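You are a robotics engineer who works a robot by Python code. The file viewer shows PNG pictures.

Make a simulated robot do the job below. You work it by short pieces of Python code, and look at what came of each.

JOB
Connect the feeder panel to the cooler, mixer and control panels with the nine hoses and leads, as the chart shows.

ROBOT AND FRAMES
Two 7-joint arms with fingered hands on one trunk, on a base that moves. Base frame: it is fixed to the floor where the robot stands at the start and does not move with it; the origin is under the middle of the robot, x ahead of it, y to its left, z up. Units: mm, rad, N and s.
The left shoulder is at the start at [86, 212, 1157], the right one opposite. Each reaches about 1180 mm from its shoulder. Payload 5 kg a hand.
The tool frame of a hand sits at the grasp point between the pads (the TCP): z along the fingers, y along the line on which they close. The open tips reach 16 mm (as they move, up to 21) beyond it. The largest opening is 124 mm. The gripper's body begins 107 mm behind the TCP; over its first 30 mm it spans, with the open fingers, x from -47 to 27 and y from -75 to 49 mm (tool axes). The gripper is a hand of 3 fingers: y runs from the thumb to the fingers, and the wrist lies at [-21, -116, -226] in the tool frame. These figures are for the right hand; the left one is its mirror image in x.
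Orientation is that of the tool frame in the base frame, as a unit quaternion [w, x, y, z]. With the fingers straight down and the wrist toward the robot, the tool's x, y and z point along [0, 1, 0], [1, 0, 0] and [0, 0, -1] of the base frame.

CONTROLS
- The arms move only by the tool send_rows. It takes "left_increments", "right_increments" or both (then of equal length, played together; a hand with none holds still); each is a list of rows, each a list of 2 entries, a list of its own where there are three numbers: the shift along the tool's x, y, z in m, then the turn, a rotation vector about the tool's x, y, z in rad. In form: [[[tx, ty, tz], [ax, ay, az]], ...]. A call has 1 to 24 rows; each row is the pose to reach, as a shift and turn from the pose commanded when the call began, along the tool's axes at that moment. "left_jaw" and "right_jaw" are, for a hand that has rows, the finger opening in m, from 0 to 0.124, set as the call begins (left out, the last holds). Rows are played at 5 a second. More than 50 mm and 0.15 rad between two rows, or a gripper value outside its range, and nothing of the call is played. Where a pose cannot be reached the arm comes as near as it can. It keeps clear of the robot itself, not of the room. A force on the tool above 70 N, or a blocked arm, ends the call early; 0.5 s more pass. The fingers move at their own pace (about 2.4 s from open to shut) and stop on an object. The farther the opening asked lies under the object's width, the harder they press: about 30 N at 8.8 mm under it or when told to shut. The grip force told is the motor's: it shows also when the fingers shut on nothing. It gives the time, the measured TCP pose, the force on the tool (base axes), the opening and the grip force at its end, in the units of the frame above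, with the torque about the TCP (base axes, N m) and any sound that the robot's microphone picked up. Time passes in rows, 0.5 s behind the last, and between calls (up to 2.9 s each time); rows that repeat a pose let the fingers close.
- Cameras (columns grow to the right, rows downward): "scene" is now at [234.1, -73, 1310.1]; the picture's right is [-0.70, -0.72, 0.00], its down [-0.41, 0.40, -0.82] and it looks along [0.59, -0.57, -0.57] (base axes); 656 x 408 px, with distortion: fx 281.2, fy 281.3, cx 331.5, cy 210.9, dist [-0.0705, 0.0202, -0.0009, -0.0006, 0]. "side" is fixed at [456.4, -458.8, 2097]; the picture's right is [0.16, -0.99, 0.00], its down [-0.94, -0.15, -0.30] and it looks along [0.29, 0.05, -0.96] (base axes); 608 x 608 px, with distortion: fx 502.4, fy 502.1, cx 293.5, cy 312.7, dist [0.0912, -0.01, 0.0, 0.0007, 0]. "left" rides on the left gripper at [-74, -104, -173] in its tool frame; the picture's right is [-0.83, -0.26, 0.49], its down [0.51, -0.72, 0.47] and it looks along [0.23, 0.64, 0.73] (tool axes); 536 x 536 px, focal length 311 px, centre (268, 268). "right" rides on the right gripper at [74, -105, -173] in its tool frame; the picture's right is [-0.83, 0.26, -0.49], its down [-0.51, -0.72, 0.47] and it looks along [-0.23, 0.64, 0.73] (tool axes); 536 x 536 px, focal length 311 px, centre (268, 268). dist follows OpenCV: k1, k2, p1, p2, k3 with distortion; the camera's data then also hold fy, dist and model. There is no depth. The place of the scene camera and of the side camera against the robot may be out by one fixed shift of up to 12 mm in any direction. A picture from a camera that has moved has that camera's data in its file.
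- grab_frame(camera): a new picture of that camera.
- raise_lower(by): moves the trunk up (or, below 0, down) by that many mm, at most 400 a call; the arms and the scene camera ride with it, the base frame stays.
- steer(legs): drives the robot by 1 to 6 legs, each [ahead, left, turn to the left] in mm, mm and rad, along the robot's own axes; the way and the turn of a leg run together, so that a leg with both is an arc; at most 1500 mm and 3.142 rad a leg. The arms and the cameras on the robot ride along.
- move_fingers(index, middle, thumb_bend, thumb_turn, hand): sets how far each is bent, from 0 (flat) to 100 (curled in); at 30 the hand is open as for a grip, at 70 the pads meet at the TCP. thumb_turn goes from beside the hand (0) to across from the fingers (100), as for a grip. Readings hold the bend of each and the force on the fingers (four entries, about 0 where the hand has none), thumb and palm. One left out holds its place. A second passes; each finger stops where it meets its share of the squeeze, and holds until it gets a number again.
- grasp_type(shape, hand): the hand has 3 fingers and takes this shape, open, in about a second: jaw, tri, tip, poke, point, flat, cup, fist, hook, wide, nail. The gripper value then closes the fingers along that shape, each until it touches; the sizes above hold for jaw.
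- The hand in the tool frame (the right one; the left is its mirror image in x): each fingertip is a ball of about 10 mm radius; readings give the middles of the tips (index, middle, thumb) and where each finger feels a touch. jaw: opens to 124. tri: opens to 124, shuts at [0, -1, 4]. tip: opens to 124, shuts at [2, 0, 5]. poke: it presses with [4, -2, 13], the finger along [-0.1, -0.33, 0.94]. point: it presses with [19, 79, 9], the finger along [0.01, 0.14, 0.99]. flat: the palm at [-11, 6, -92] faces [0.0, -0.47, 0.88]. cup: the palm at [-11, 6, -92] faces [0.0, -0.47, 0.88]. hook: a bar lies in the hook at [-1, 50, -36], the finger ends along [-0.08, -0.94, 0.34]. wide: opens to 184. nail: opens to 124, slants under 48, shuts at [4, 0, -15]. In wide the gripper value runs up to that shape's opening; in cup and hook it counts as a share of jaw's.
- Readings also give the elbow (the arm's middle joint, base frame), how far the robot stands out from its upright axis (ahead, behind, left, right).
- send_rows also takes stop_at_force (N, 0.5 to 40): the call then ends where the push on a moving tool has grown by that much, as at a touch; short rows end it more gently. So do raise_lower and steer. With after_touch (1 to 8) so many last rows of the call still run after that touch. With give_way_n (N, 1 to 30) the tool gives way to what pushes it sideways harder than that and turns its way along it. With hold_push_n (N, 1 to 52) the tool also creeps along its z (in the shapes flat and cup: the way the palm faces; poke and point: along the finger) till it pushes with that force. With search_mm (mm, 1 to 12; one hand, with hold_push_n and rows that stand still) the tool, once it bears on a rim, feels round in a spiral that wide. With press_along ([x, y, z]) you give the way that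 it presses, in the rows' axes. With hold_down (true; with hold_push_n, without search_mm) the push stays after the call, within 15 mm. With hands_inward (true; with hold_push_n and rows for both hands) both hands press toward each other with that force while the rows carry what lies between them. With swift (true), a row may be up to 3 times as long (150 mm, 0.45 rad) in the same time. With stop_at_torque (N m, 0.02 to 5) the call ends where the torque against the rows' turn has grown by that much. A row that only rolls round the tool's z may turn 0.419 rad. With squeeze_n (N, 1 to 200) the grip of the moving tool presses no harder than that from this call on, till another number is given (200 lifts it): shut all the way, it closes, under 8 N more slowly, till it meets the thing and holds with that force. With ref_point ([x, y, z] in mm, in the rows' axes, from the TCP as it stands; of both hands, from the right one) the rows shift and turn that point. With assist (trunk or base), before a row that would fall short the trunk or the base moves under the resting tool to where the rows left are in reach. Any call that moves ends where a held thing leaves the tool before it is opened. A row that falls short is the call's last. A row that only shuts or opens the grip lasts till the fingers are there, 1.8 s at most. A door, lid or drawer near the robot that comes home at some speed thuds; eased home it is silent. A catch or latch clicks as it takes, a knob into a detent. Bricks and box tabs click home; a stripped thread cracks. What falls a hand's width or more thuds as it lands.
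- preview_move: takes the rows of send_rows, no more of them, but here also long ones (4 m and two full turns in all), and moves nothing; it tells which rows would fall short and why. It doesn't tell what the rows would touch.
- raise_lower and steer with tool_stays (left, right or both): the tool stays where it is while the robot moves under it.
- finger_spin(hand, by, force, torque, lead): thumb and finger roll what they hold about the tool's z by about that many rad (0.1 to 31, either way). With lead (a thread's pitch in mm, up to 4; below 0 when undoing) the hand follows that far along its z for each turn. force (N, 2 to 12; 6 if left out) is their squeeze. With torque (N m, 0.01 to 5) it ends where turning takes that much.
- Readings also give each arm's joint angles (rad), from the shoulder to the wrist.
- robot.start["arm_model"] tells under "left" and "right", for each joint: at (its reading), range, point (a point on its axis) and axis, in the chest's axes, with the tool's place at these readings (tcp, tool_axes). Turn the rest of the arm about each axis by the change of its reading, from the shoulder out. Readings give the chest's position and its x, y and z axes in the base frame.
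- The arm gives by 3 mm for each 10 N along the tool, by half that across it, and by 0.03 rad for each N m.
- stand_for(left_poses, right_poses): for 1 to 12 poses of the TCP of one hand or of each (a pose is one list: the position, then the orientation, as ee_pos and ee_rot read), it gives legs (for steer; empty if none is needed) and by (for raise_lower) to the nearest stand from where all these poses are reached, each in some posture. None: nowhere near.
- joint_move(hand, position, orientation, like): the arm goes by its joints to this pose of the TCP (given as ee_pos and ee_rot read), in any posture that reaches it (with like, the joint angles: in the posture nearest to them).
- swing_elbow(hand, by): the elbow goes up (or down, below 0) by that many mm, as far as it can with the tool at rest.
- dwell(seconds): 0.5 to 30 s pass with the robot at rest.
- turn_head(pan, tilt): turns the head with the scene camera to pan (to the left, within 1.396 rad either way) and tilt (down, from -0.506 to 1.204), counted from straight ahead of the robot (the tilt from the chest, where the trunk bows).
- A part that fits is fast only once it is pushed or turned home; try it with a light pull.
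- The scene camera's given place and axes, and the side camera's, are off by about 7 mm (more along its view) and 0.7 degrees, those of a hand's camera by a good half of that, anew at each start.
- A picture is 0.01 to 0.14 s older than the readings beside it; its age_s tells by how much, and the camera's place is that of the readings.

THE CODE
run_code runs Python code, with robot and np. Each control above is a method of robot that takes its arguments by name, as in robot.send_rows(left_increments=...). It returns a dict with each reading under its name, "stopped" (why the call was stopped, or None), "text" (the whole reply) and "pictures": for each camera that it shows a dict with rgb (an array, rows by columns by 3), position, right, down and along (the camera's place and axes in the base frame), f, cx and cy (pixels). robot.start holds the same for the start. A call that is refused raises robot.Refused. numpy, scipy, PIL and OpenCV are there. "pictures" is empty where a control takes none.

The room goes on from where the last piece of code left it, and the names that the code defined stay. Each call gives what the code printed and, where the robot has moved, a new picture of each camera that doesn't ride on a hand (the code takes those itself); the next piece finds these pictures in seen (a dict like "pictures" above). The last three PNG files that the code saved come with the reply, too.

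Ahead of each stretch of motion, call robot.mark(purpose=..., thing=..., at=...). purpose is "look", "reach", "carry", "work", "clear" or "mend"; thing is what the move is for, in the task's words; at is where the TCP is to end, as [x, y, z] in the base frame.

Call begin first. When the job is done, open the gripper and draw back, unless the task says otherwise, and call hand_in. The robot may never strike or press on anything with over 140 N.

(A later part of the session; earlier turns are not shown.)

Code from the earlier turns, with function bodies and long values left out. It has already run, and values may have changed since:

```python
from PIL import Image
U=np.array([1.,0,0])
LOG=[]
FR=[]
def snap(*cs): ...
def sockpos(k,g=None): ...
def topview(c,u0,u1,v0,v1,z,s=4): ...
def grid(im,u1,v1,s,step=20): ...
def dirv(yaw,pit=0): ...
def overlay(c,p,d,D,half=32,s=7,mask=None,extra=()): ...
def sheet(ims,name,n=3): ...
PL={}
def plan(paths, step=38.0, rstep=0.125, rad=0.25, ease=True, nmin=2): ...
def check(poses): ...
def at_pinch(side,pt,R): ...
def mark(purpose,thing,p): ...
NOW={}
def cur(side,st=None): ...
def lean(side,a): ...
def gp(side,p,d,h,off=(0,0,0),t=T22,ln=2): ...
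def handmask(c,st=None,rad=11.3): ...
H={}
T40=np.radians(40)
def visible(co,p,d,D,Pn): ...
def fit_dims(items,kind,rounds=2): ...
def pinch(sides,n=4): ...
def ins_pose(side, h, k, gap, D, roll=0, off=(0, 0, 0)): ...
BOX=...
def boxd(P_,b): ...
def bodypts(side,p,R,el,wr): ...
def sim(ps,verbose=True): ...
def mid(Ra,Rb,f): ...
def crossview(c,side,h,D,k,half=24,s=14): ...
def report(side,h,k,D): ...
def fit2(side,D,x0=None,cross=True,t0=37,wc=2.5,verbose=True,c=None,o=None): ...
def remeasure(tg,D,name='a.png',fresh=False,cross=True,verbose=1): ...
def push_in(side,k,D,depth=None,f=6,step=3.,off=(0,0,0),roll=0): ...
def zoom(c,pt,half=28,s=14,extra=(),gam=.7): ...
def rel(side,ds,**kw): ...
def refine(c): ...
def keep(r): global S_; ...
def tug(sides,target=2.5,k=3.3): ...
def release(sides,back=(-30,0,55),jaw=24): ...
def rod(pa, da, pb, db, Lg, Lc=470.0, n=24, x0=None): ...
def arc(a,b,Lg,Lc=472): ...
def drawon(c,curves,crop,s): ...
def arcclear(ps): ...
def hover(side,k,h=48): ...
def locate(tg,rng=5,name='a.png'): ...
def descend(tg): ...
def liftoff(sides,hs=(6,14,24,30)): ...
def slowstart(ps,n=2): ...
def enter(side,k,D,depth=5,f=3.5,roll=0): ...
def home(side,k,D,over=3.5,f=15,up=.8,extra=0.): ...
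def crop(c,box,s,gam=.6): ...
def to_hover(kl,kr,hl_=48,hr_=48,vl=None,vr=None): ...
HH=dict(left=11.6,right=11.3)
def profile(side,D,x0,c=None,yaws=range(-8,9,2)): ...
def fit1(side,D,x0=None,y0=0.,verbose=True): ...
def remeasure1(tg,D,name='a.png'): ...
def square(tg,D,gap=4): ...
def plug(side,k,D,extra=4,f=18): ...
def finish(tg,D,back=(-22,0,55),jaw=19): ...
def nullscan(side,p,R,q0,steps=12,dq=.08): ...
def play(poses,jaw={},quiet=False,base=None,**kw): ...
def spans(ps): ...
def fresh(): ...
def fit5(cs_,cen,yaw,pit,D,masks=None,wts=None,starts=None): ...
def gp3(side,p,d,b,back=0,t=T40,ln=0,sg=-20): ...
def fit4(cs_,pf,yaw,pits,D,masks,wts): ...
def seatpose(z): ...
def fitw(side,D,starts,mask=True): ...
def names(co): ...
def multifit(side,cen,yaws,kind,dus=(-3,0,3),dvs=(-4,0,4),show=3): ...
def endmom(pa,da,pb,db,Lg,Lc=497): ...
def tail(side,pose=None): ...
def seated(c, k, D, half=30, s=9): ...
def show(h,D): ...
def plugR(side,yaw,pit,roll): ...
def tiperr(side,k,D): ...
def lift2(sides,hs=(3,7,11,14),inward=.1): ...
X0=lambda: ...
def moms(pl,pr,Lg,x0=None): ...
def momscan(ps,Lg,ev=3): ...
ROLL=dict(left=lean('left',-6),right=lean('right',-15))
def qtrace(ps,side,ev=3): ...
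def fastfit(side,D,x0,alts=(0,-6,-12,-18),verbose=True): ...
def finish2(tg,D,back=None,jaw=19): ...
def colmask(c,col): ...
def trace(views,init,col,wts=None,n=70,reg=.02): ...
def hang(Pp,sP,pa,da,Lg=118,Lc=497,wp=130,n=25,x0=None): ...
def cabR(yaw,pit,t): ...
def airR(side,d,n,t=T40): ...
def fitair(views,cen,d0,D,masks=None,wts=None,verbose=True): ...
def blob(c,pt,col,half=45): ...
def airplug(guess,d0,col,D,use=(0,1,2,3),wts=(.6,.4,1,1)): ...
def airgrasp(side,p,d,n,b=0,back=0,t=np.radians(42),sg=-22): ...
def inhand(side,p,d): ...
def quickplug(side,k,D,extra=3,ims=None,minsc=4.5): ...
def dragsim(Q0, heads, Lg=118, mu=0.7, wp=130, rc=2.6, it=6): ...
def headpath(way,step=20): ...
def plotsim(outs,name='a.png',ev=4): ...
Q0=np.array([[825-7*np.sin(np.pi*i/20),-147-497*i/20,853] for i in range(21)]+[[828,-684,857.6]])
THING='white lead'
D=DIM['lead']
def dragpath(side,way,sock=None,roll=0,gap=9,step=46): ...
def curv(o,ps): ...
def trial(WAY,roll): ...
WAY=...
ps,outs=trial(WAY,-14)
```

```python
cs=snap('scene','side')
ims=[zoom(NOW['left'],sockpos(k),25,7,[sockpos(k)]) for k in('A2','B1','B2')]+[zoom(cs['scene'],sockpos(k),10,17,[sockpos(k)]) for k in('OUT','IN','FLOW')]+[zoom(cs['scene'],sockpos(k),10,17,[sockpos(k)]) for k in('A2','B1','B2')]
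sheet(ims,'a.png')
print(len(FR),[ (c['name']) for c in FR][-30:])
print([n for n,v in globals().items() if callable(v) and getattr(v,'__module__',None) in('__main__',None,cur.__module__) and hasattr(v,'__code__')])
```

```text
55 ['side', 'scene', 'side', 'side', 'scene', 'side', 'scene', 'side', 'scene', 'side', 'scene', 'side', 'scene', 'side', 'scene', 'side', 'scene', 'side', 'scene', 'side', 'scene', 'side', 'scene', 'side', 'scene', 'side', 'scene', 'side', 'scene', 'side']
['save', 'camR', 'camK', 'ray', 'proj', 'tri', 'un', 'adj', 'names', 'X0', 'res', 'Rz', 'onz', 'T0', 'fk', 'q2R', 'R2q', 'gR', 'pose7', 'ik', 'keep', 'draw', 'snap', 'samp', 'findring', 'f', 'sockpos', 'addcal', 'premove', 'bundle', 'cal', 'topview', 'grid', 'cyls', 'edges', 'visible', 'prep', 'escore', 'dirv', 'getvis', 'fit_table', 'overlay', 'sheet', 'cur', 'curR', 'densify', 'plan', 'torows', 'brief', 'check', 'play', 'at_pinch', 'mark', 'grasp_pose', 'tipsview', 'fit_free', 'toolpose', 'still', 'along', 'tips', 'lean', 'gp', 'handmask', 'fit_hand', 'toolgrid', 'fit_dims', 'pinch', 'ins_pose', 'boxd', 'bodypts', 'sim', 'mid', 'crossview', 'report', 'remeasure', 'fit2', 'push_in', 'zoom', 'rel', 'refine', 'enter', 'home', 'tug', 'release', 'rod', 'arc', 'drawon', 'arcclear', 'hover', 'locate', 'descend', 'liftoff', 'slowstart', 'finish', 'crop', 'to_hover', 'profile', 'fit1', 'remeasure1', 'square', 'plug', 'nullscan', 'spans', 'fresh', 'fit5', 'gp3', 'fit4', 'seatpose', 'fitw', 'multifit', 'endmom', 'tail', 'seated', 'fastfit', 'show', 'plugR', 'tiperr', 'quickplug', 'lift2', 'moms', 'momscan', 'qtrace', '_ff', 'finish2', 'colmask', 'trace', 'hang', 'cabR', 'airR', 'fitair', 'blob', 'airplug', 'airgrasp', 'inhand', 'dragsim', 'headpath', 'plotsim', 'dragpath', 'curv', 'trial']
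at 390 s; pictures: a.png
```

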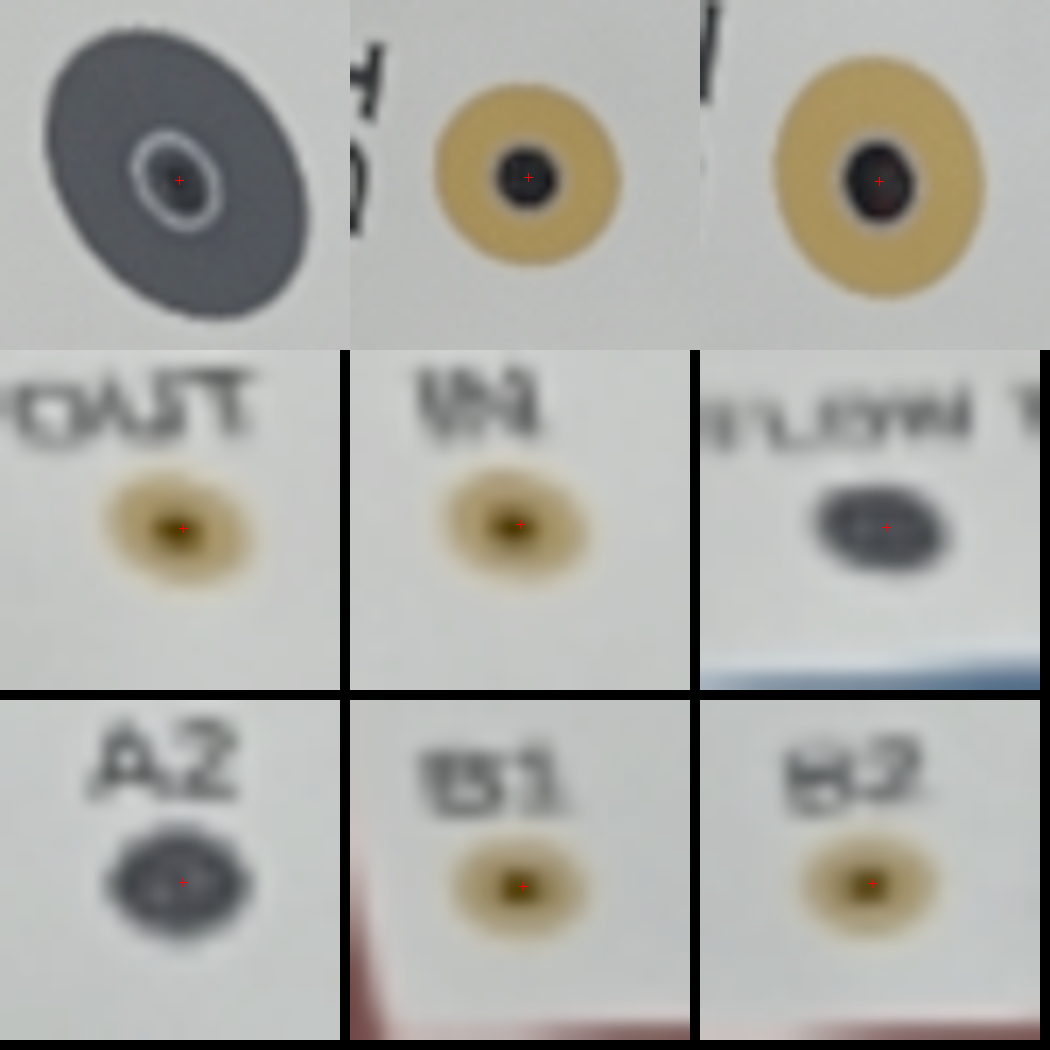

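```python
mark('reach',THING,gp('left',*PL['whL'],HH['left'],t=T40,ln=4)[0])
r=descend(dict(left='whL'))
pinch(('left',),2)
mark('carry',THING,sockpos('FLOW')-U*25)
r=lift2(('left',),inward=-.1)
H['left']=fastfit('left',D,X0(),alts=(2,-3)); sheet([show(H['left'],D)],'a.png')
```

```text
t 391.6 stopped None {}
  >> left joints allow a turn about the tool's z of: [4.189, -2.094]
  left pinch [ 825.42 -128.11  862.42] F [ 0.02 -0.1   1.7 ] gap 24.4 grip 0.0 ff [0.0, 0.0, 0.0, 0.0, 1.0, 0.0] elb [ 489.  153. 1044.] q [ 0.95  0.53 -1.25  1.82 -0.09 -1.77  0.78]
t 392.2 stopped None {}
  >> left joints allow a turn about the tool's z of: [4.189, -2.094]
  left pinch [ 825.05 -128.51  861.86] F [-0.14  0.17  2.2 ] gap 25.5 grip 0.1 ff [0.1, 0.0, 0.1, 0.0, 2.1, 0.0] elb [ 490.  155. 1047.] q [ 0.95  0.53 -1.25  1.82 -0.09 -1.77  0.79]
 tips left [array([ 847.74, -129.21,  862.6 ]), array([ 801.32, -128.6 ,  862.99])] touch [None, None, array([ 809.02, -128.17,  850.83])]
t 393.6 stopped None {}
  >> left joints allow a turn about the tool's z of: [4.189, -2.094]
  left pinch [ 825.18 -128.42  861.76] F [0.6  0.54 2.6 ] gap 10.8 grip 5.1 ff [5.4, 0.0, 0.0, 0.0, 2.4, 0.0] elb [ 490.  155. 1047.] q [ 0.95  0.53 -1.24  1.82 -0.09 -1.77  0.79]
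 tips left [array([ 839.96, -130.48,  861.72]), array([ 806.86, -127.22,  863.5 ])] touch [array([ 832.82, -128.33,  855.32]), None, array([ 815.98, -128.34,  861.54])]
t 394.9 stopped None {}
  >> left joints allow a turn about the tool's z of: [3.84, -1.92]
  left pinch [ 826.22 -126.65  874.73] F [-0.95  0.61  0.1 ] gap 9.3 grip 3.1 ff [2.9, 0.0, 0.1, 0.0, 2.8, 0.1] elb [ 502.  139. 1048.] q [ 0.99  0.5  -1.3   1.79 -0.16 -1.85  0.71]
left s -21.2 y 0.9 below 2.8 slant 38.3 yaw 0.3 scores [(41, np.float64(5.3)), (38, np.float64(5.7))]
at 395 s; pictures: scene, side, a.png
```

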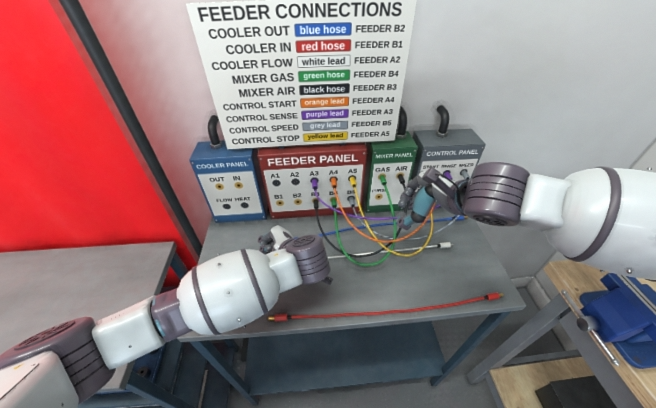

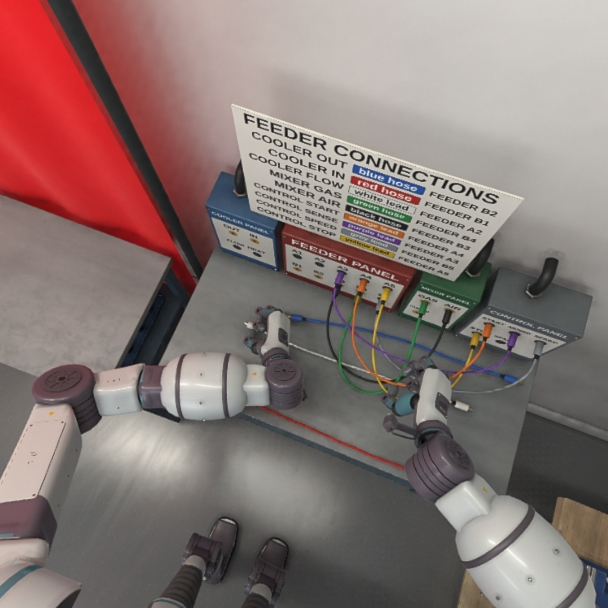

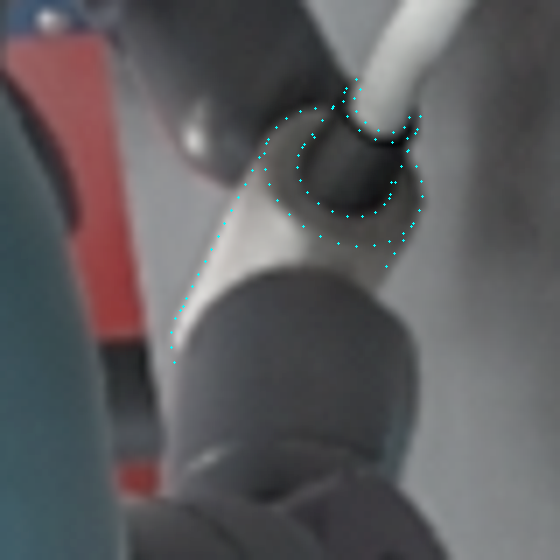

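```python
ROLL['left']=lean('left',-14)
ps=dragpath('left',WAY,'FLOW',-14); 
ps=slowstart(ps,2 if len(ps['left'])<=22 else 1); t=check(ps).split('\n')[0]; print(len(ps['left']),t); sim(ps)
ims=[]; ok=False
if 'every row' in t:
    mark('carry',THING,ps['left'][-1][0]); r=play(ps,jaw=dict(left=0),squeeze_n=200)
    if not r['stopped']:
        ok=quickplug('left','FLOW',D,ims=ims,extra=3)
        if ok: finish2(dict(left='FLOW'),D,jaw=21)
print(ok)
if ims: sheet([show(h,D) for h in ims],'a.png')
```

```text
24 every row is in reach
 sim left joint margin 0.10 (j6) least clearance (39, 'table', 11) elbow [ 504.  296. 1289.]
 arm to arm 141 row 1 (np.int64(5), np.int64(12)) rows 24 pinch span max 784
t 400.1 stopped None {}
  >> left joints allow a turn about the tool's z of: [3.142, -5.061]
  left pinch [950.54 -10.13 925.8 ] F [0.08 0.12 0.  ] gap 5.5 grip 13.9 ff [19.1, 0.1, 0.0, 0.0, 17.5, 0.1] elb [ 502.  299. 1286.] q [ 1.6   0.92 -1.78  1.6   1.43 -0.5  -1.15]
left s -22.1 y 0.3 below 4.8 slant 42.7 yaw 2.6 scores [(43, np.float64(6.1)), (42, np.float64(6.1)), (43, np.float64(6.1))]
  left FLOW tip-socket [-11.5    2.13  -5.59] yaw -1.0 pitch -4.7
t 402.3 stopped stopped in row 7 (left hand): the force on the tool changed by as much as was asked; the commanded pose now lies on the row's line, as far along as the tool got {}
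  >> left joints allow a turn about the tool's z of: [3.316, -5.061]
  >> stopped in row 7 (left hand): the force on the tool changed by as much as was asked; the commanded pose now lies on the row's line, as far along as the tool got
  left pinch [962.31 -13.47 929.21] F [-1.96  0.08 -0.4 ] gap 5.8 grip 18.3 ff [16.1, 0.1, 0.0, 0.1, 15.5, 0.0] elb [ 501.  296. 1284.] q [ 1.58  0.92 -1.76  1.61  1.26 -0.44 -1.03]
  left FLOW tip-socket [ 0.79 -0.61  0.39] yaw 0.0 pitch -0.2
left s -21.3 y 0.4 below 5.9 slant 34.2 yaw 1.5 scores [(34, np.float64(6.1)), (34, np.float64(6.1)), (31, np.float64(6.1))]
  left FLOW tip-socket [ 0.87 -0.64  5.2 ] yaw -0.9 pitch 8.3
t 404.6 stopped stopped in row 7 (left hand): the held thing left the tool; the commanded pose is now the measured one {}
  >> left joints allow a turn about the tool's z of: [2.967, -5.061]
  >> stopped in row 7 (left hand): the held thing left the tool; the commanded pose is now the measured one
  left pinch [966.95 -14.61 927.23] F [ 0.38  0.6  -0.4 ] gap 0.0 grip 20.8 ff [0.0, 0.0, 0.1, 0.0, 0.0, 0.1] elb [ 520.  282. 1285.] q [ 1.6   0.87 -1.75  1.52  1.52 -0.57 -1.19]
  left FLOW tip-socket [ 4.96 -1.55 -1.52] yaw -0.5 pitch -0.1
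False
at 405 s; pictures: scene, side, a.png
```

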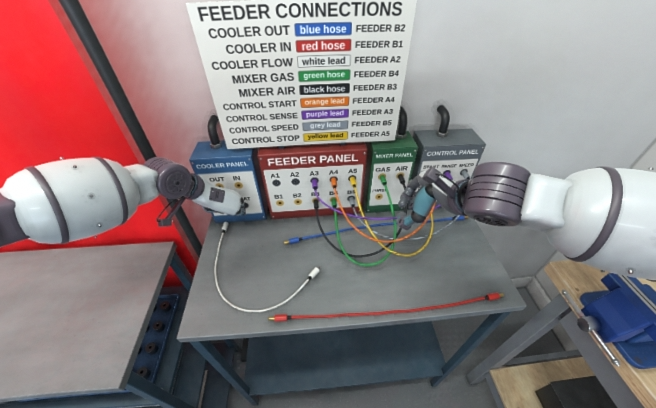

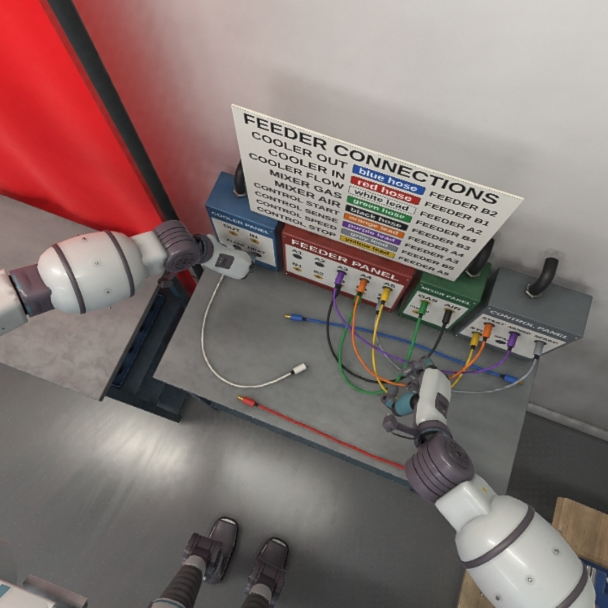

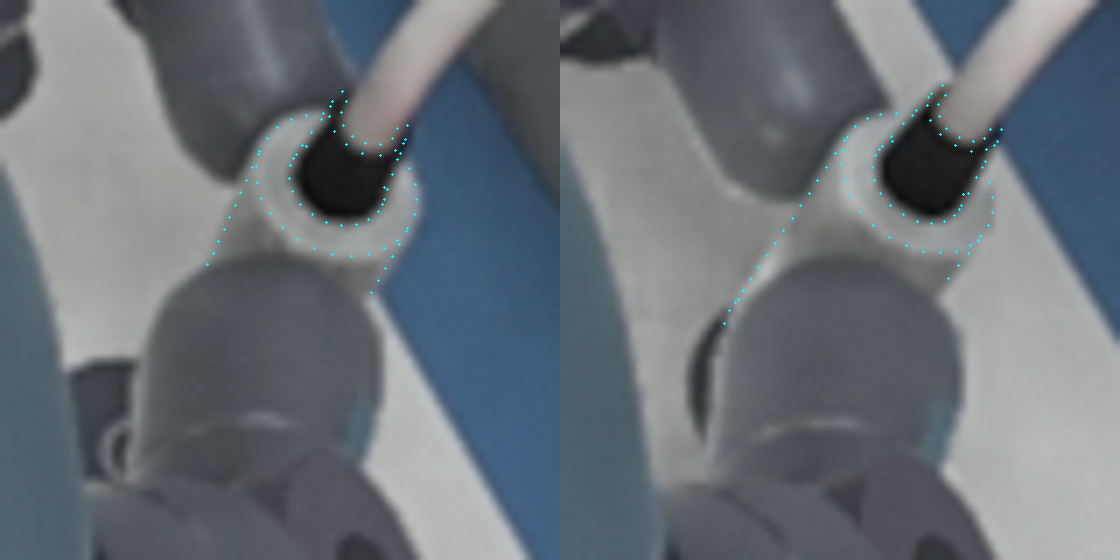

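```python
for l in LOG:
    if 'left_finger_gap' in l and l['t']>20 and (l['left_grasp_force']>2 or l['right_grasp_force']>2): print(round(l['t'],1),'L',l['left_finger_gap'],l['left_grasp_force'],l['left_bend'][0],l['left_bend'][2],'| R',l['right_finger_gap'],l['right_grasp_force'],l['right_bend'][0],l['right_bend'][2],l.get('heard',''))
cs=snap('scene','side')
a=grid(topview(cs['scene'],600,1000,-400,100,857,1.5),1000,100,1.5,50)
b=grid(topview(cs['side'],600,1000,-400,100,857,1.5),1000,100,1.5,50)
Image.fromarray(np.hstack([a,b])).save('a.png'); Image.fromarray(NOW['left']['rgb']).save('b.png')
```

```text
28.6 L 8.9 7.7 64.0 66.0 | R 9.6 0.0 64.0 66.0 
29.8 L 0.0 18.2 67.0 70.0 | R 3.2 14.1 71.0 69.0 
42.9 L 9.2 5.1 74.0 50.0 | R 26.7 0.1 71.0 50.0 
44.5 L 7.8 3.2 74.0 50.0 | R 26.7 0.0 71.0 50.0 
45.4 L 7.5 6.5 74.0 50.0 | R 26.7 0.0 71.0 50.0 
46.9 L 7.5 6.7 74.0 50.0 | R 26.7 0.0 71.0 50.0 
48.2 L 6.9 13.5 74.0 50.0 | R 26.7 0.0 71.0 50.0 
51.3 L 6.9 13.7 74.0 50.0 | R 17.0 0.1 73.0 50.0 
52.5 L 6.9 13.8 74.0 50.0 | R 17.1 0.0 73.0 50.0 
54.1 L 6.9 13.4 74.0 50.0 | R 10.4 5.4 73.0 50.0 
55.2 L 6.9 13.6 74.0 50.0 | R 9.8 5.5 74.0 50.0 
56.1 L 6.9 13.6 74.0 50.0 | R 8.0 13.2 74.0 50.0 
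58.4 L 7.4 13.9 74.0 50.0 | R 8.4 13.6 74.0 50.0 
60.1 L 7.4 13.0 74.0 50.0 | R 7.5 17.9 74.0 50.0 
61.6 L 7.3 13.6 74.0 50.0 | R 23.1 0.0 72.0 50.0 
63.2 L 7.3 13.4 74.0 50.0 | R 23.1 0.0 72.0 50.0 
64.6 L 6.8 13.5 74.0 50.0 | R 23.1 0.0 72.0 50.0 
65.8 L 6.8 13.3 74.0 50.0 | R 23.5 0.0 72.0 50.0 
67.5 L 6.7 13.3 74.0 50.0 | R 10.2 4.0 74.0 50.0 
68.8 L 6.7 13.1 74.0 50.0 | R 10.0 3.5 74.0 50.0 
69.7 L 6.7 13.9 74.0 50.0 | R 7.3 12.6 74.0 50.0 
71.4 L 5.9 13.4 74.0 50.0 | R 7.2 13.7 74.0 50.0 
72.5 L 5.9 13.8 74.0 50.0 | R 7.2 13.8 74.0 50.0 
74.0 L 24.2 0.0 72.0 50.0 | R 7.2 13.1 74.0 50.0 
75.5 L 23.0 0.0 72.0 50.0 | R 7.2 13.2 74.0 50.0 
76.9 L 22.9 0.1 72.0 50.0 | R 7.2 13.6 74.0 50.0 
77.9 L 22.7 0.0 72.0 50.0 | R 7.2 13.3 74.0 50.0 
79.2 L 10.5 4.9 74.0 50.0 | R 7.2 14.0 74.0 50.0 
80.7 L 8.8 3.2 74.0 50.0 | R 7.2 13.5 74.0 50.0 
81.7 L 8.3 13.1 74.0 50.0 | R 7.2 13.5 74.0 50.0 
85.8 L 6.5 13.6 74.0 50.0 | R 6.8 13.4 74.0 50.0 
87.6 L 6.9 13.6 74.0 50.0 | R 7.0 13.8 74.0 50.0 
89.4 L 6.9 13.6 74.0 50.0 | R 6.3 27.3 74.0 50.0 
91.3 L 6.9 13.7 74.0 50.0 | R 5.8 30.0 74.0 50.0 snap
92.5 L 6.9 13.7 74.0 50.0 | R 5.8 30.5 74.0 50.0 
93.8 L 7.6 22.6 74.0 50.0 | R 5.3 30.0 74.0 50.0 
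96.2 L 5.3 30.0 74.0 50.0 | R 4.6 30.0 74.0 50.0 snap
97.3 L 5.2 29.7 74.0 50.0 | R 4.6 29.6 74.0 50.0 
98.2 L 5.3 30.1 74.0 50.0 | R 4.5 29.3 74.0 50.0 
109.7 L 10.3 5.7 74.0 50.0 | R 10.4 5.4 74.0 50.0 
111.0 L 9.4 3.2 74.0 50.0 | R 9.5 3.1 74.0 50.0 
115.6 L 7.0 13.1 74.0 50.0 | R 6.4 13.3 74.0 50.0 
117.9 L 7.1 14.5 74.0 50.0 | R 6.3 13.7 74.0 50.0 
119.9 L 6.1 29.5 74.0 50.0 | R 6.3 13.2 74.0 50.0 snap
122.2 L 6.0 30.1 74.0 50.0 | R 6.3 19.7 74.0 50.0 
123.7 L 5.4 29.5 74.0 50.0 | R 5.6 29.8 74.0 50.0 snap
125.1 L 5.3 30.2 74.0 50.0 | R 5.5 30.3 74.0 50.0 
136.3 L 9.3 4.8 74.0 50.0 | R 11.0 4.8 74.0 50.0 
137.3 L 8.3 3.2 74.0 50.0 | R 8.3 3.1 74.0 50.0 
142.4 L 4.7 13.3 74.0 50.0 | R 6.5 13.3 74.0 50.0 
143.9 L 5.5 13.4 74.0 50.0 | R 7.0 14.2 74.0 50.0 
145.8 L 4.4 27.2 74.0 50.0 | R 7.1 13.5 74.0 50.0 
147.7 L 4.4 30.1 74.0 50.0 | R 7.1 13.4 74.0 50.0 snap
149.7 L 4.4 29.4 74.0 50.0 | R 7.1 13.1 74.0 50.0 
151.4 L 4.3 29.7 74.0 50.0 | R 6.2 29.4 74.0 50.0 snap
152.7 L 4.3 16.5 74.0 50.0 | R 5.6 30.2 74.0 50.0 
164.9 L 10.0 5.6 74.0 50.0 | R 10.5 5.4 74.0 50.0 
166.0 L 9.6 2.6 74.0 50.0 | R 9.4 2.8 74.0 50.0 
170.6 L 6.7 13.6 74.0 50.0 | R 7.1 13.2 74.0 50.0 
172.5 L 7.2 13.2 74.0 50.0 | R 7.4 23.5 74.0 50.0 
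173.9 L 7.2 13.4 74.0 50.0 | R 6.4 30.2 74.0 50.0 snap
175.6 L 7.3 18.1 74.0 50.0 | R 6.4 30.2 74.0 50.0 
177.0 L 5.6 30.1 74.0 50.0 | R 6.3 29.6 74.0 50.0 snap
178.4 L 5.4 28.8 74.0 50.0 | R 5.5 29.8 74.0 50.0 
189.8 L 9.9 4.5 74.0 50.0 | R 20.6 0.1 72.0 50.0 
190.8 L 8.3 2.9 74.0 50.0 | R 20.6 0.1 72.0 50.0 
195.3 L 7.1 13.3 74.0 50.0 | R 23.5 0.1 72.0 50.0 
197.3 L 7.1 13.9 74.0 50.0 | R 23.6 0.1 72.0 50.0 
198.0 L 7.1 13.8 74.0 50.0 | R 24.2 0.1 72.0 50.0 
199.7 L 7.1 13.3 74.0 50.0 | R 9.4 4.5 74.0 50.0 
200.8 L 7.1 13.2 74.0 50.0 | R 9.4 3.4 74.0 50.0 
206.7 L 0.2 14.4 75.0 55.0 | R 7.2 13.0 74.0 50.0 
207.9 L 0.2 30.1 76.0 55.0 | R 7.2 13.6 74.0 50.0 
223.9 L 24.5 0.1 72.0 50.0 | R 7.1 13.4 74.0 50.0 
226.9 L 24.8 0.1 72.0 50.0 | R 7.1 13.3 74.0 50.0 
228.4 L 25.8 0.1 72.0 50.0 | R 7.1 13.1 74.0 50.0 
230.6 L 11.8 5.0 74.0 50.0 | R 7.1 13.5 74.0 50.0 
232.4 L 9.6 3.5 74.0 50.0 | R 7.1 13.3 74.0 50.0 
240.3 L 7.3 13.7 74.0 50.0 | R 6.7 13.7 74.0 50.0 
242.3 L 7.3 13.3 74.0 50.0 | R 6.6 13.8 74.0 50.0 
243.7 L 7.3 13.9 74.0 50.0 | R 8.2 3.3 74.0 50.0 
245.8 L 7.2 13.3 74.0 50.0 | R 8.5 2.9 74.0 50.0 
246.9 L 7.2 13.5 74.0 50.0 | R 19.1 0.2 73.0 50.0 
248.4 L 7.2 13.2 74.0 50.0 | R 21.8 0.0 72.0 50.0 
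249.2 L 7.6 13.7 74.0 50.0 | R 21.3 0.0 72.0 50.0 
250.8 L 7.6 13.4 74.0 50.0 | R 9.4 4.9 74.0 50.0 
251.8 L 7.6 13.6 74.0 50.0 | R 8.8 3.0 74.0 50.0 
255.9 L 6.3 13.6 74.0 50.0 | R 6.6 13.4 74.0 50.0 
258.6 L 7.0 14.0 74.0 50.0 | R 6.9 13.7 74.0 50.0 
260.3 L 7.0 13.4 74.0 50.0 | R 6.9 25.6 74.0 50.0 
261.8 L 7.0 13.6 74.0 50.0 | R 5.9 29.4 74.0 50.0 snap
265.1 L 6.6 13.8 74.0 50.0 | R 5.9 30.1 74.0 50.0 
269.5 L 0.0 30.2 76.0 55.0 | R 5.8 30.2 74.0 50.0 
278.3 L 25.1 0.3 72.0 50.0 | R 2.1 30.1 74.0 50.0 
285.1 L 10.7 4.9 74.0 50.0 | R 20.0 0.2 72.0 50.0 
286.4 L 7.7 13.8 74.0 50.0 | R 20.0 0.1 72.0 50.0 
289.5 L 6.0 13.4 74.0 50.0 | R 20.0 0.2 72.0 50.0 
291.7 L 6.5 24.2 74.0 50.0 | R 20.0 0.0 72.0 50.0 
293.2 L 5.5 29.7 74.0 50.0 | R 20.0 0.0 72.0 50.0 snap
294.2 L 5.2 29.9 74.0 50.0 | R 20.0 0.0 72.0 50.0 
312.2 L 9.7 4.9 74.0 50.0 | R 20.0 0.0 72.0 50.0 
313.4 L 8.9 3.5 74.0 50.0 | R 20.0 0.1 72.0 50.0 
317.6 L 6.5 13.5 74.0 50.0 | R 22.0 0.0 72.0 50.0 
320.2 L 6.6 13.2 74.0 50.0 | R 24.2 0.1 72.0 50.0 
320.8 L 6.6 13.7 74.0 50.0 | R 24.2 0.1 72.0 50.0 
322.5 L 6.6 13.5 74.0 50.0 | R 9.7 4.7 74.0 50.0 
324.3 L 6.6 13.7 74.0 50.0 | R 9.3 3.4 74.0 50.0 
329.4 L 5.3 13.6 75.0 50.0 | R 6.2 13.2 74.0 50.0 
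332.0 L 3.9 24.1 74.0 50.0 | R 7.0 13.1 74.0 50.0 
334.1 L 0.2 23.2 76.0 54.0 | R 7.0 13.6 74.0 50.0 
336.0 L 20.8 0.1 72.0 50.0 | R 7.0 13.5 74.0 50.0 
337.5 L 20.8 0.1 72.0 50.0 | R 6.9 27.4 74.0 50.0 
339.5 L 20.8 0.0 72.0 50.0 | R 6.1 30.0 75.0 50.0 snap
340.3 L 20.8 0.1 72.0 50.0 | R 5.5 30.3 74.0 50.0 
351.2 L 30.9 0.1 71.0 50.0 | R 0.0 30.1 76.0 55.0 
352.6 L 30.9 0.2 71.0 50.0 | R 0.0 30.3 76.0 55.0 
356.1 L 30.9 0.0 71.0 50.0 | R 0.0 30.1 76.0 55.0 
363.6 L 30.9 0.1 71.0 50.0 | R 0.0 29.9 76.0 55.0 
367.5 L 27.2 0.0 71.0 50.0 | R 0.0 30.0 76.0 55.0 
369.8 L 8.0 28.9 74.0 50.0 | R 0.0 30.1 76.0 55.0 
374.3 L 6.6 30.4 74.0 50.0 | R 0.0 30.0 76.0 55.0 
376.6 L 7.6 16.6 75.0 50.0 | R 0.0 30.5 76.0 55.0 
377.9 L 6.7 29.7 75.0 50.0 | R 0.0 29.8 76.0 55.0 
379.2 L 14.9 0.0 74.0 50.0 | R 0.0 30.2 76.0 55.0 
380.5 L 8.5 16.0 74.0 50.0 | R 0.0 30.4 76.0 55.0 
381.8 L 8.5 30.3 74.0 50.0 | R 0.0 29.9 76.0 55.0 
382.9 L 8.7 29.2 74.0 50.0 | R 0.0 30.2 76.0 55.0 snap
383.8 L 6.9 30.3 74.0 50.0 | R 0.0 30.1 76.0 55.0 
384.5 L 9.3 0.1 74.0 50.0 | R 0.0 30.0 76.0 55.0 
385.2 L 17.3 0.0 73.0 50.0 | R 0.0 30.5 76.0 55.0 
386.5 L 17.9 0.1 73.0 50.0 | R 0.0 29.7 76.0 55.0 
393.6 L 10.8 5.1 74.0 50.0 | R 26.1 0.0 72.0 50.0 
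394.9 L 9.3 3.1 74.0 50.0 | R 26.1 0.1 72.0 50.0 
400.1 L 5.5 13.9 74.0 50.0 | R 26.1 0.2 72.0 50.0 
402.3 L 5.8 18.3 74.0 50.0 | R 26.1 0.0 72.0 50.0 
404.6 L 0.0 20.8 75.0 54.0 | R 26.1 0.0 72.0 50.0
at 405 s; pictures: a.png, b.png
```

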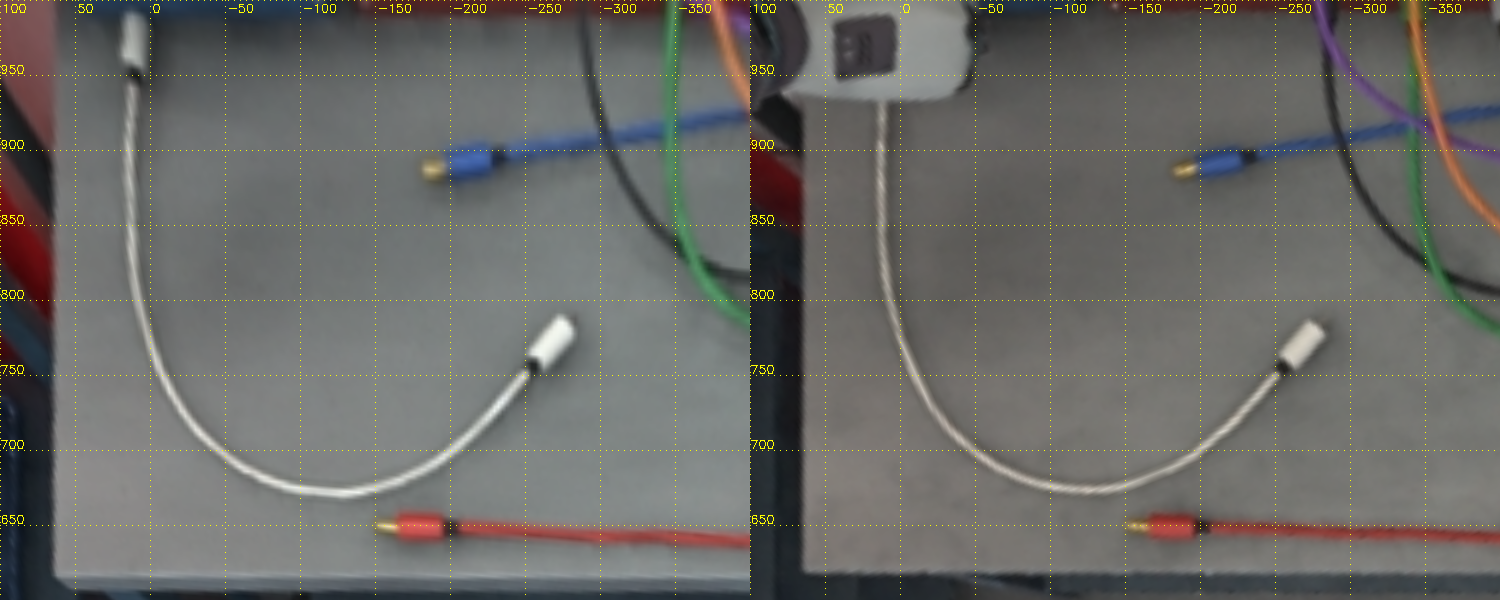

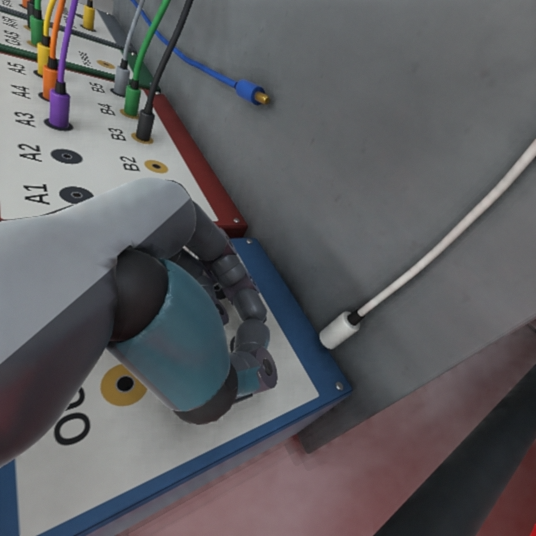

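```python
uq=multifit('left',(969,11),(-6,0,6),'lead',dus=(-4,0,4),dvs=(-3,0,3))
PL['whL']=uq[0][1:]
for ln in(4,0):
  for t in(35,40):
    ps=plan({'left':[gp('left',*PL['whL'],30,t=np.radians(t),ln=ln),gp('left',*PL['whL'],11.6,t=np.radians(t),ln=ln)]},step=15,rstep=.06); print(ln,t); sim(ps); qtrace(ps,'left',2)
```

```text
5.97 [968.25   7.98 857.6 ] yaw -5.4 s -14.2 lat -22.6
4.47 [969.38   6.49 857.6 ] yaw 4.5 s -19.1 lat -20.8
4.25 [969.33   9.15 857.6 ] yaw -12.8 s -12.0 lat -23.7
4.21 [979.03   7.1  857.6 ] yaw -5.4 s -25.0 lat -22.7
4.07 [974.21   7.44 857.6 ] yaw -5.0 s -20.3 lat -22.6
4 35
 sim left joint margin 0.66 (j5) least clearance (5, 'pole', 11) elbow [ 481.  285. 1191.]
 arm to arm 418 row 0 (np.int64(8), np.int64(15)) rows 9 pinch span max 560
0 [ 1.58  0.88 -1.73  1.51  1.6  -0.56 -1.27] [ 516.  285. 1278.]
2 [ 1.49  0.9  -1.64  1.46  1.83 -0.54 -1.54] [ 502.  292. 1254.]
4 [ 1.37  0.9  -1.52  1.39  2.05 -0.58 -1.8 ] [ 489.  293. 1225.]
6 [ 1.28  0.89 -1.42  1.32  2.19 -0.64 -1.98] [ 480.  290. 1199.]
8 [ 1.26  0.88 -1.41  1.3   2.2  -0.64 -2.01] [ 481.  285. 1191.]
4 40
 sim left joint margin 0.65 (j5) least clearance (8, 'pole', 11) elbow [ 467.  292. 1181.]
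 arm to arm 418 row 0 (np.int64(8), np.int64(15)) rows 9 pinch span max 560
0 [ 1.58  0.88 -1.73  1.52  1.59 -0.55 -1.27] [ 514.  286. 1278.]
2 [ 1.48  0.91 -1.64  1.48  1.81 -0.5  -1.54] [ 497.  295. 1253.]
4 [ 1.35  0.92 -1.5   1.42  2.04 -0.52 -1.83] [ 479.  299. 1221.]
6 [ 1.23  0.91 -1.37  1.36  2.2  -0.57 -2.06] [ 467.  296. 1190.]
8 [ 1.21  0.9  -1.36  1.34  2.21 -0.57 -2.09] [ 467.  292. 1181.]
0 35
 sim left joint margin 0.75 (j5) least clearance (7, 'pole', 11) elbow [ 487.  286. 1204.]
 arm to arm 419 row 0 (np.int64(8), np.int64(15)) rows 8 pinch span max 560
0 [ 1.58  0.88 -1.73  1.51  1.6  -0.56 -1.28] [ 516.  285. 1278.]
2 [ 1.48  0.9  -1.64  1.45  1.83 -0.54 -1.56] [ 502.  291. 1253.]
4 [ 1.37  0.9  -1.52  1.38  2.05 -0.59 -1.82] [ 489.  292. 1223.]
6 [ 1.32  0.89 -1.48  1.34  2.11 -0.6  -1.92] [ 486.  288. 1206.]
7 [ 1.31  0.88 -1.48  1.33  2.11 -0.6  -1.93] [ 487.  286. 1204.]
0 40
 sim left joint margin 0.74 (j5) least clearance (10, 'pole', 11) elbow [ 473.  293. 1195.]
 arm to arm 418 row 0 (np.int64(8), np.int64(15)) rows 8 pinch span max 560
0 [ 1.58  0.88 -1.73  1.52  1.58 -0.55 -1.27] [ 515.  286. 1278.]
2 [ 1.48  0.91 -1.65  1.48  1.81 -0.5  -1.56] [ 497.  295. 1252.]
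4 [ 1.34  0.92 -1.5   1.42  2.04 -0.51 -1.87] [ 478.  299. 1218.]
6 [ 1.27  0.91 -1.44  1.38  2.12 -0.53 -2.  ] [ 473.  295. 1198.]
7 [ 1.26  0.9  -1.44  1.37  2.12 -0.53 -2.01] [ 473.  293. 1195.]
at 405 s; pictures: a.png
```

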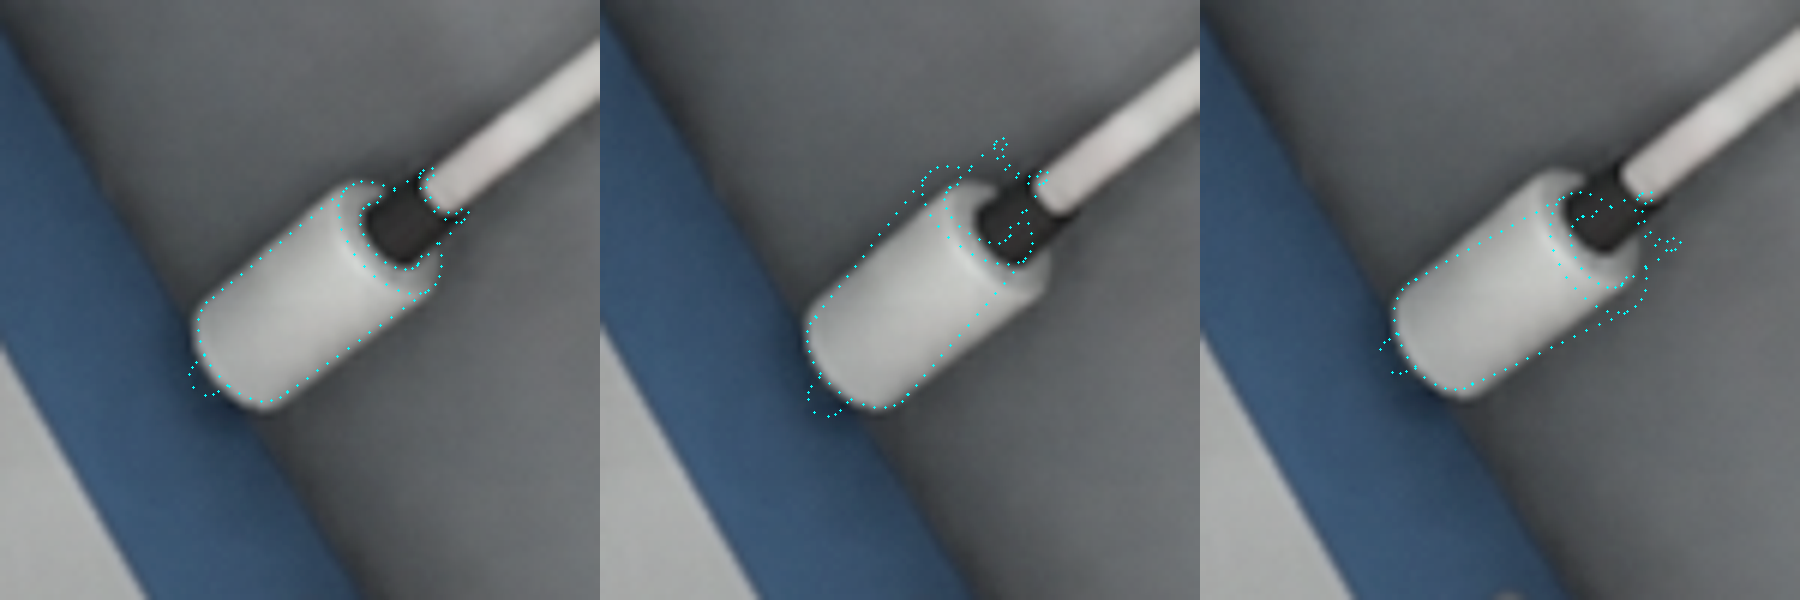

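```python
p_,d_=fitair([NOW['left'],cs['scene']],PL['whL'][0]-15*PL['whL'][1],PL['whL'][1],D,wts=[1,.8],masks=[handmask(NOW['left']),None])
lo,hi=BOX['pole']; cv=[([(u,v,z) for z in range(500,1400,12)],col) for (u,v,col) in((960,85,(255,255,0)),(960,135,(0,255,0)),(1040,85,(0,255,255)))]
sheet([drawon(cs['side'],cv,(100,130,260,330),3),drawon(cs['scene'],cv,(100,110,260,310),3),drawon(NOW['left'],cv,(236,236,536,536),2)],'a.png')
sheet([overlay(NOW['left'],p_,d_,D,40,7),overlay(cs['scene'],p_,d_,D,16,17)],'b.png')
```

```text
  -1260 [981.46   7.6  860.84] [ 1.   -0.08  0.04]
  -1260 [981.44   7.61 860.89] [ 1.   -0.08  0.04]
  -1260 [981.38   7.61 860.93] [ 1.   -0.08  0.04]
  -1260 [981.42   7.61 860.91] [ 1.   -0.08  0.04]
at 405 s; pictures: a.png, b.png
```

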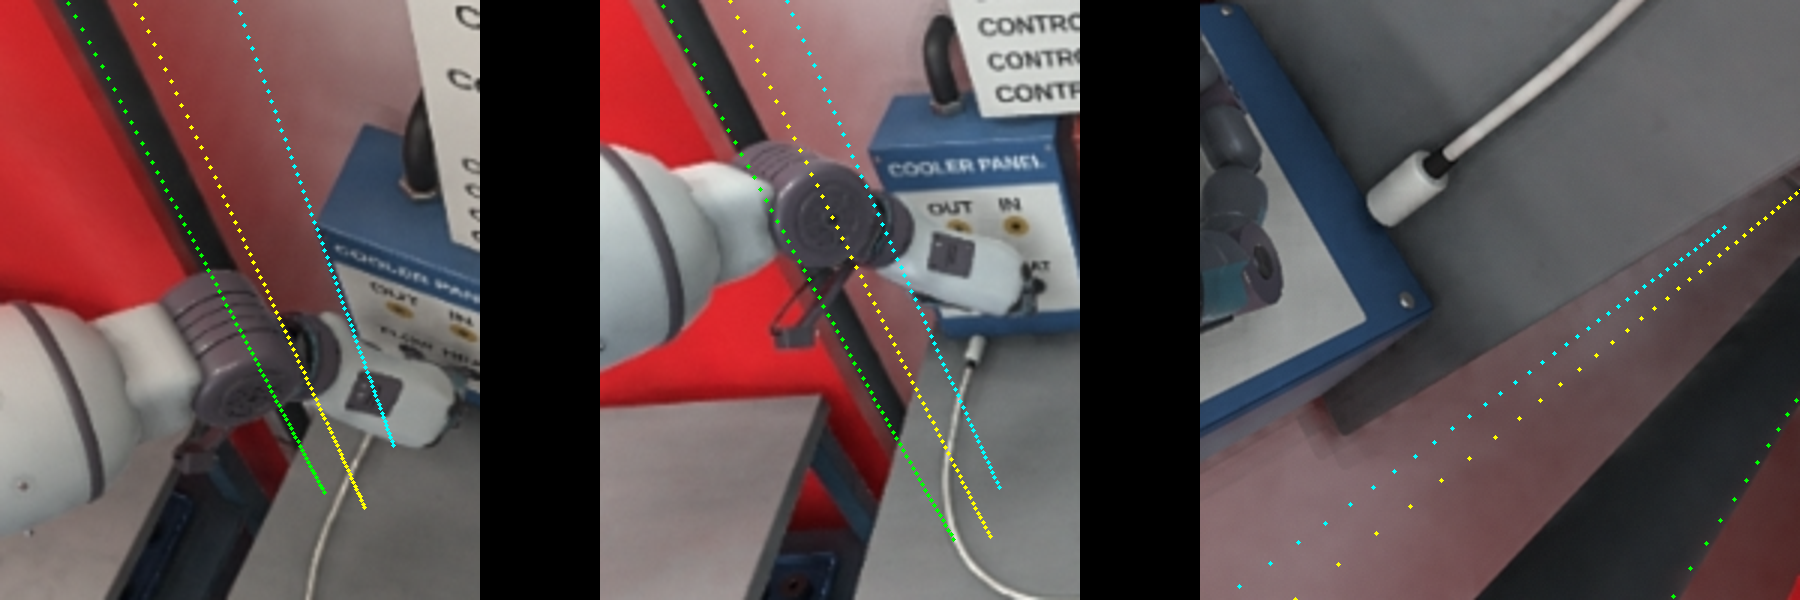

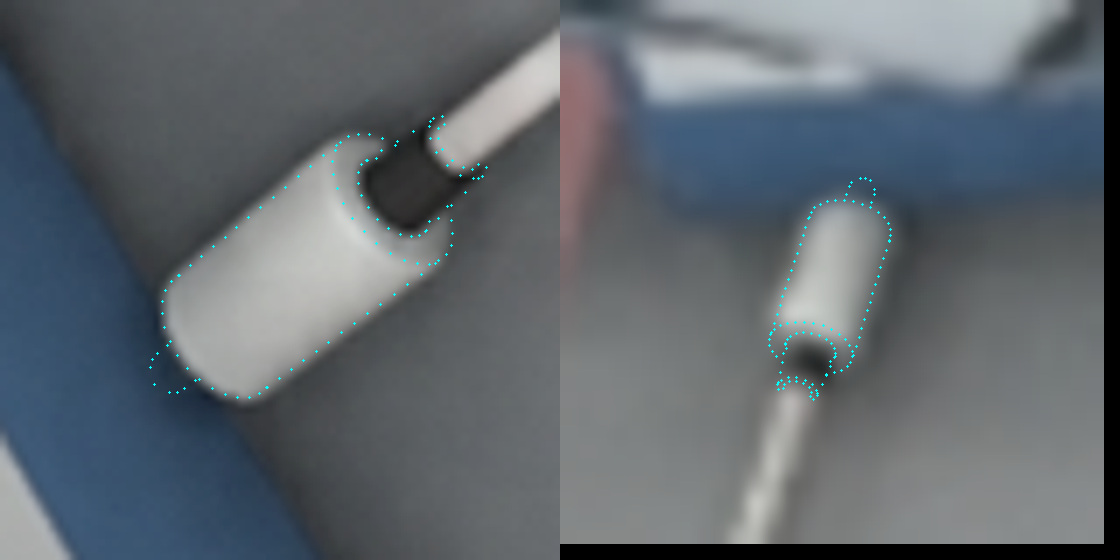

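```python
BOX['pole']=([965,105,0],[1040,150,2000])
PL['whL']=(np.array([982.,7.8,857.6]),dirv(np.radians(-5),0))
hv=gp('left',*PL['whL'],32,t=T40,ln=4); mark('mend',THING,gp('left',*PL['whL'],11.6,t=T40,ln=4)[0])
p,R=cur('left'); ps=plan({'left':[at_pinch('left',(957,0,912),mid(R,hv[1],.6)),hv]},step=14,rstep=.085,rad=.4); sim(ps)
r=play(ps,jaw=dict(left=23))
locate(dict(left='whL'),rng=2)
```

```text
sim left joint margin 0.66 (j5) least clearance (26, 'pole', 11) elbow [ 465.  299. 1195.]
 arm to arm 419 row 0 (np.int64(8), np.int64(15)) rows 6 pinch span max 553
t 406.3 stopped None {}
  >> left joints allow a turn about the tool's z of: [3.491, -6.283]
  left pinch [960.55   9.25 882.96] F [0.02 0.82 0.  ] gap 22.9 grip 0.1 ff [0.0, 0.1, 0.0, 0.1, 0.0, 0.1] elb [ 463.  297. 1191.] q [ 1.23  0.92 -1.36  1.38  2.17 -0.56 -2.02]
whL [967.63   8.15 857.6 ] yaw -4.7 moved [ 0.58 -0.95] score 5.44
at 406 s; pictures: scene, side, a.png
```

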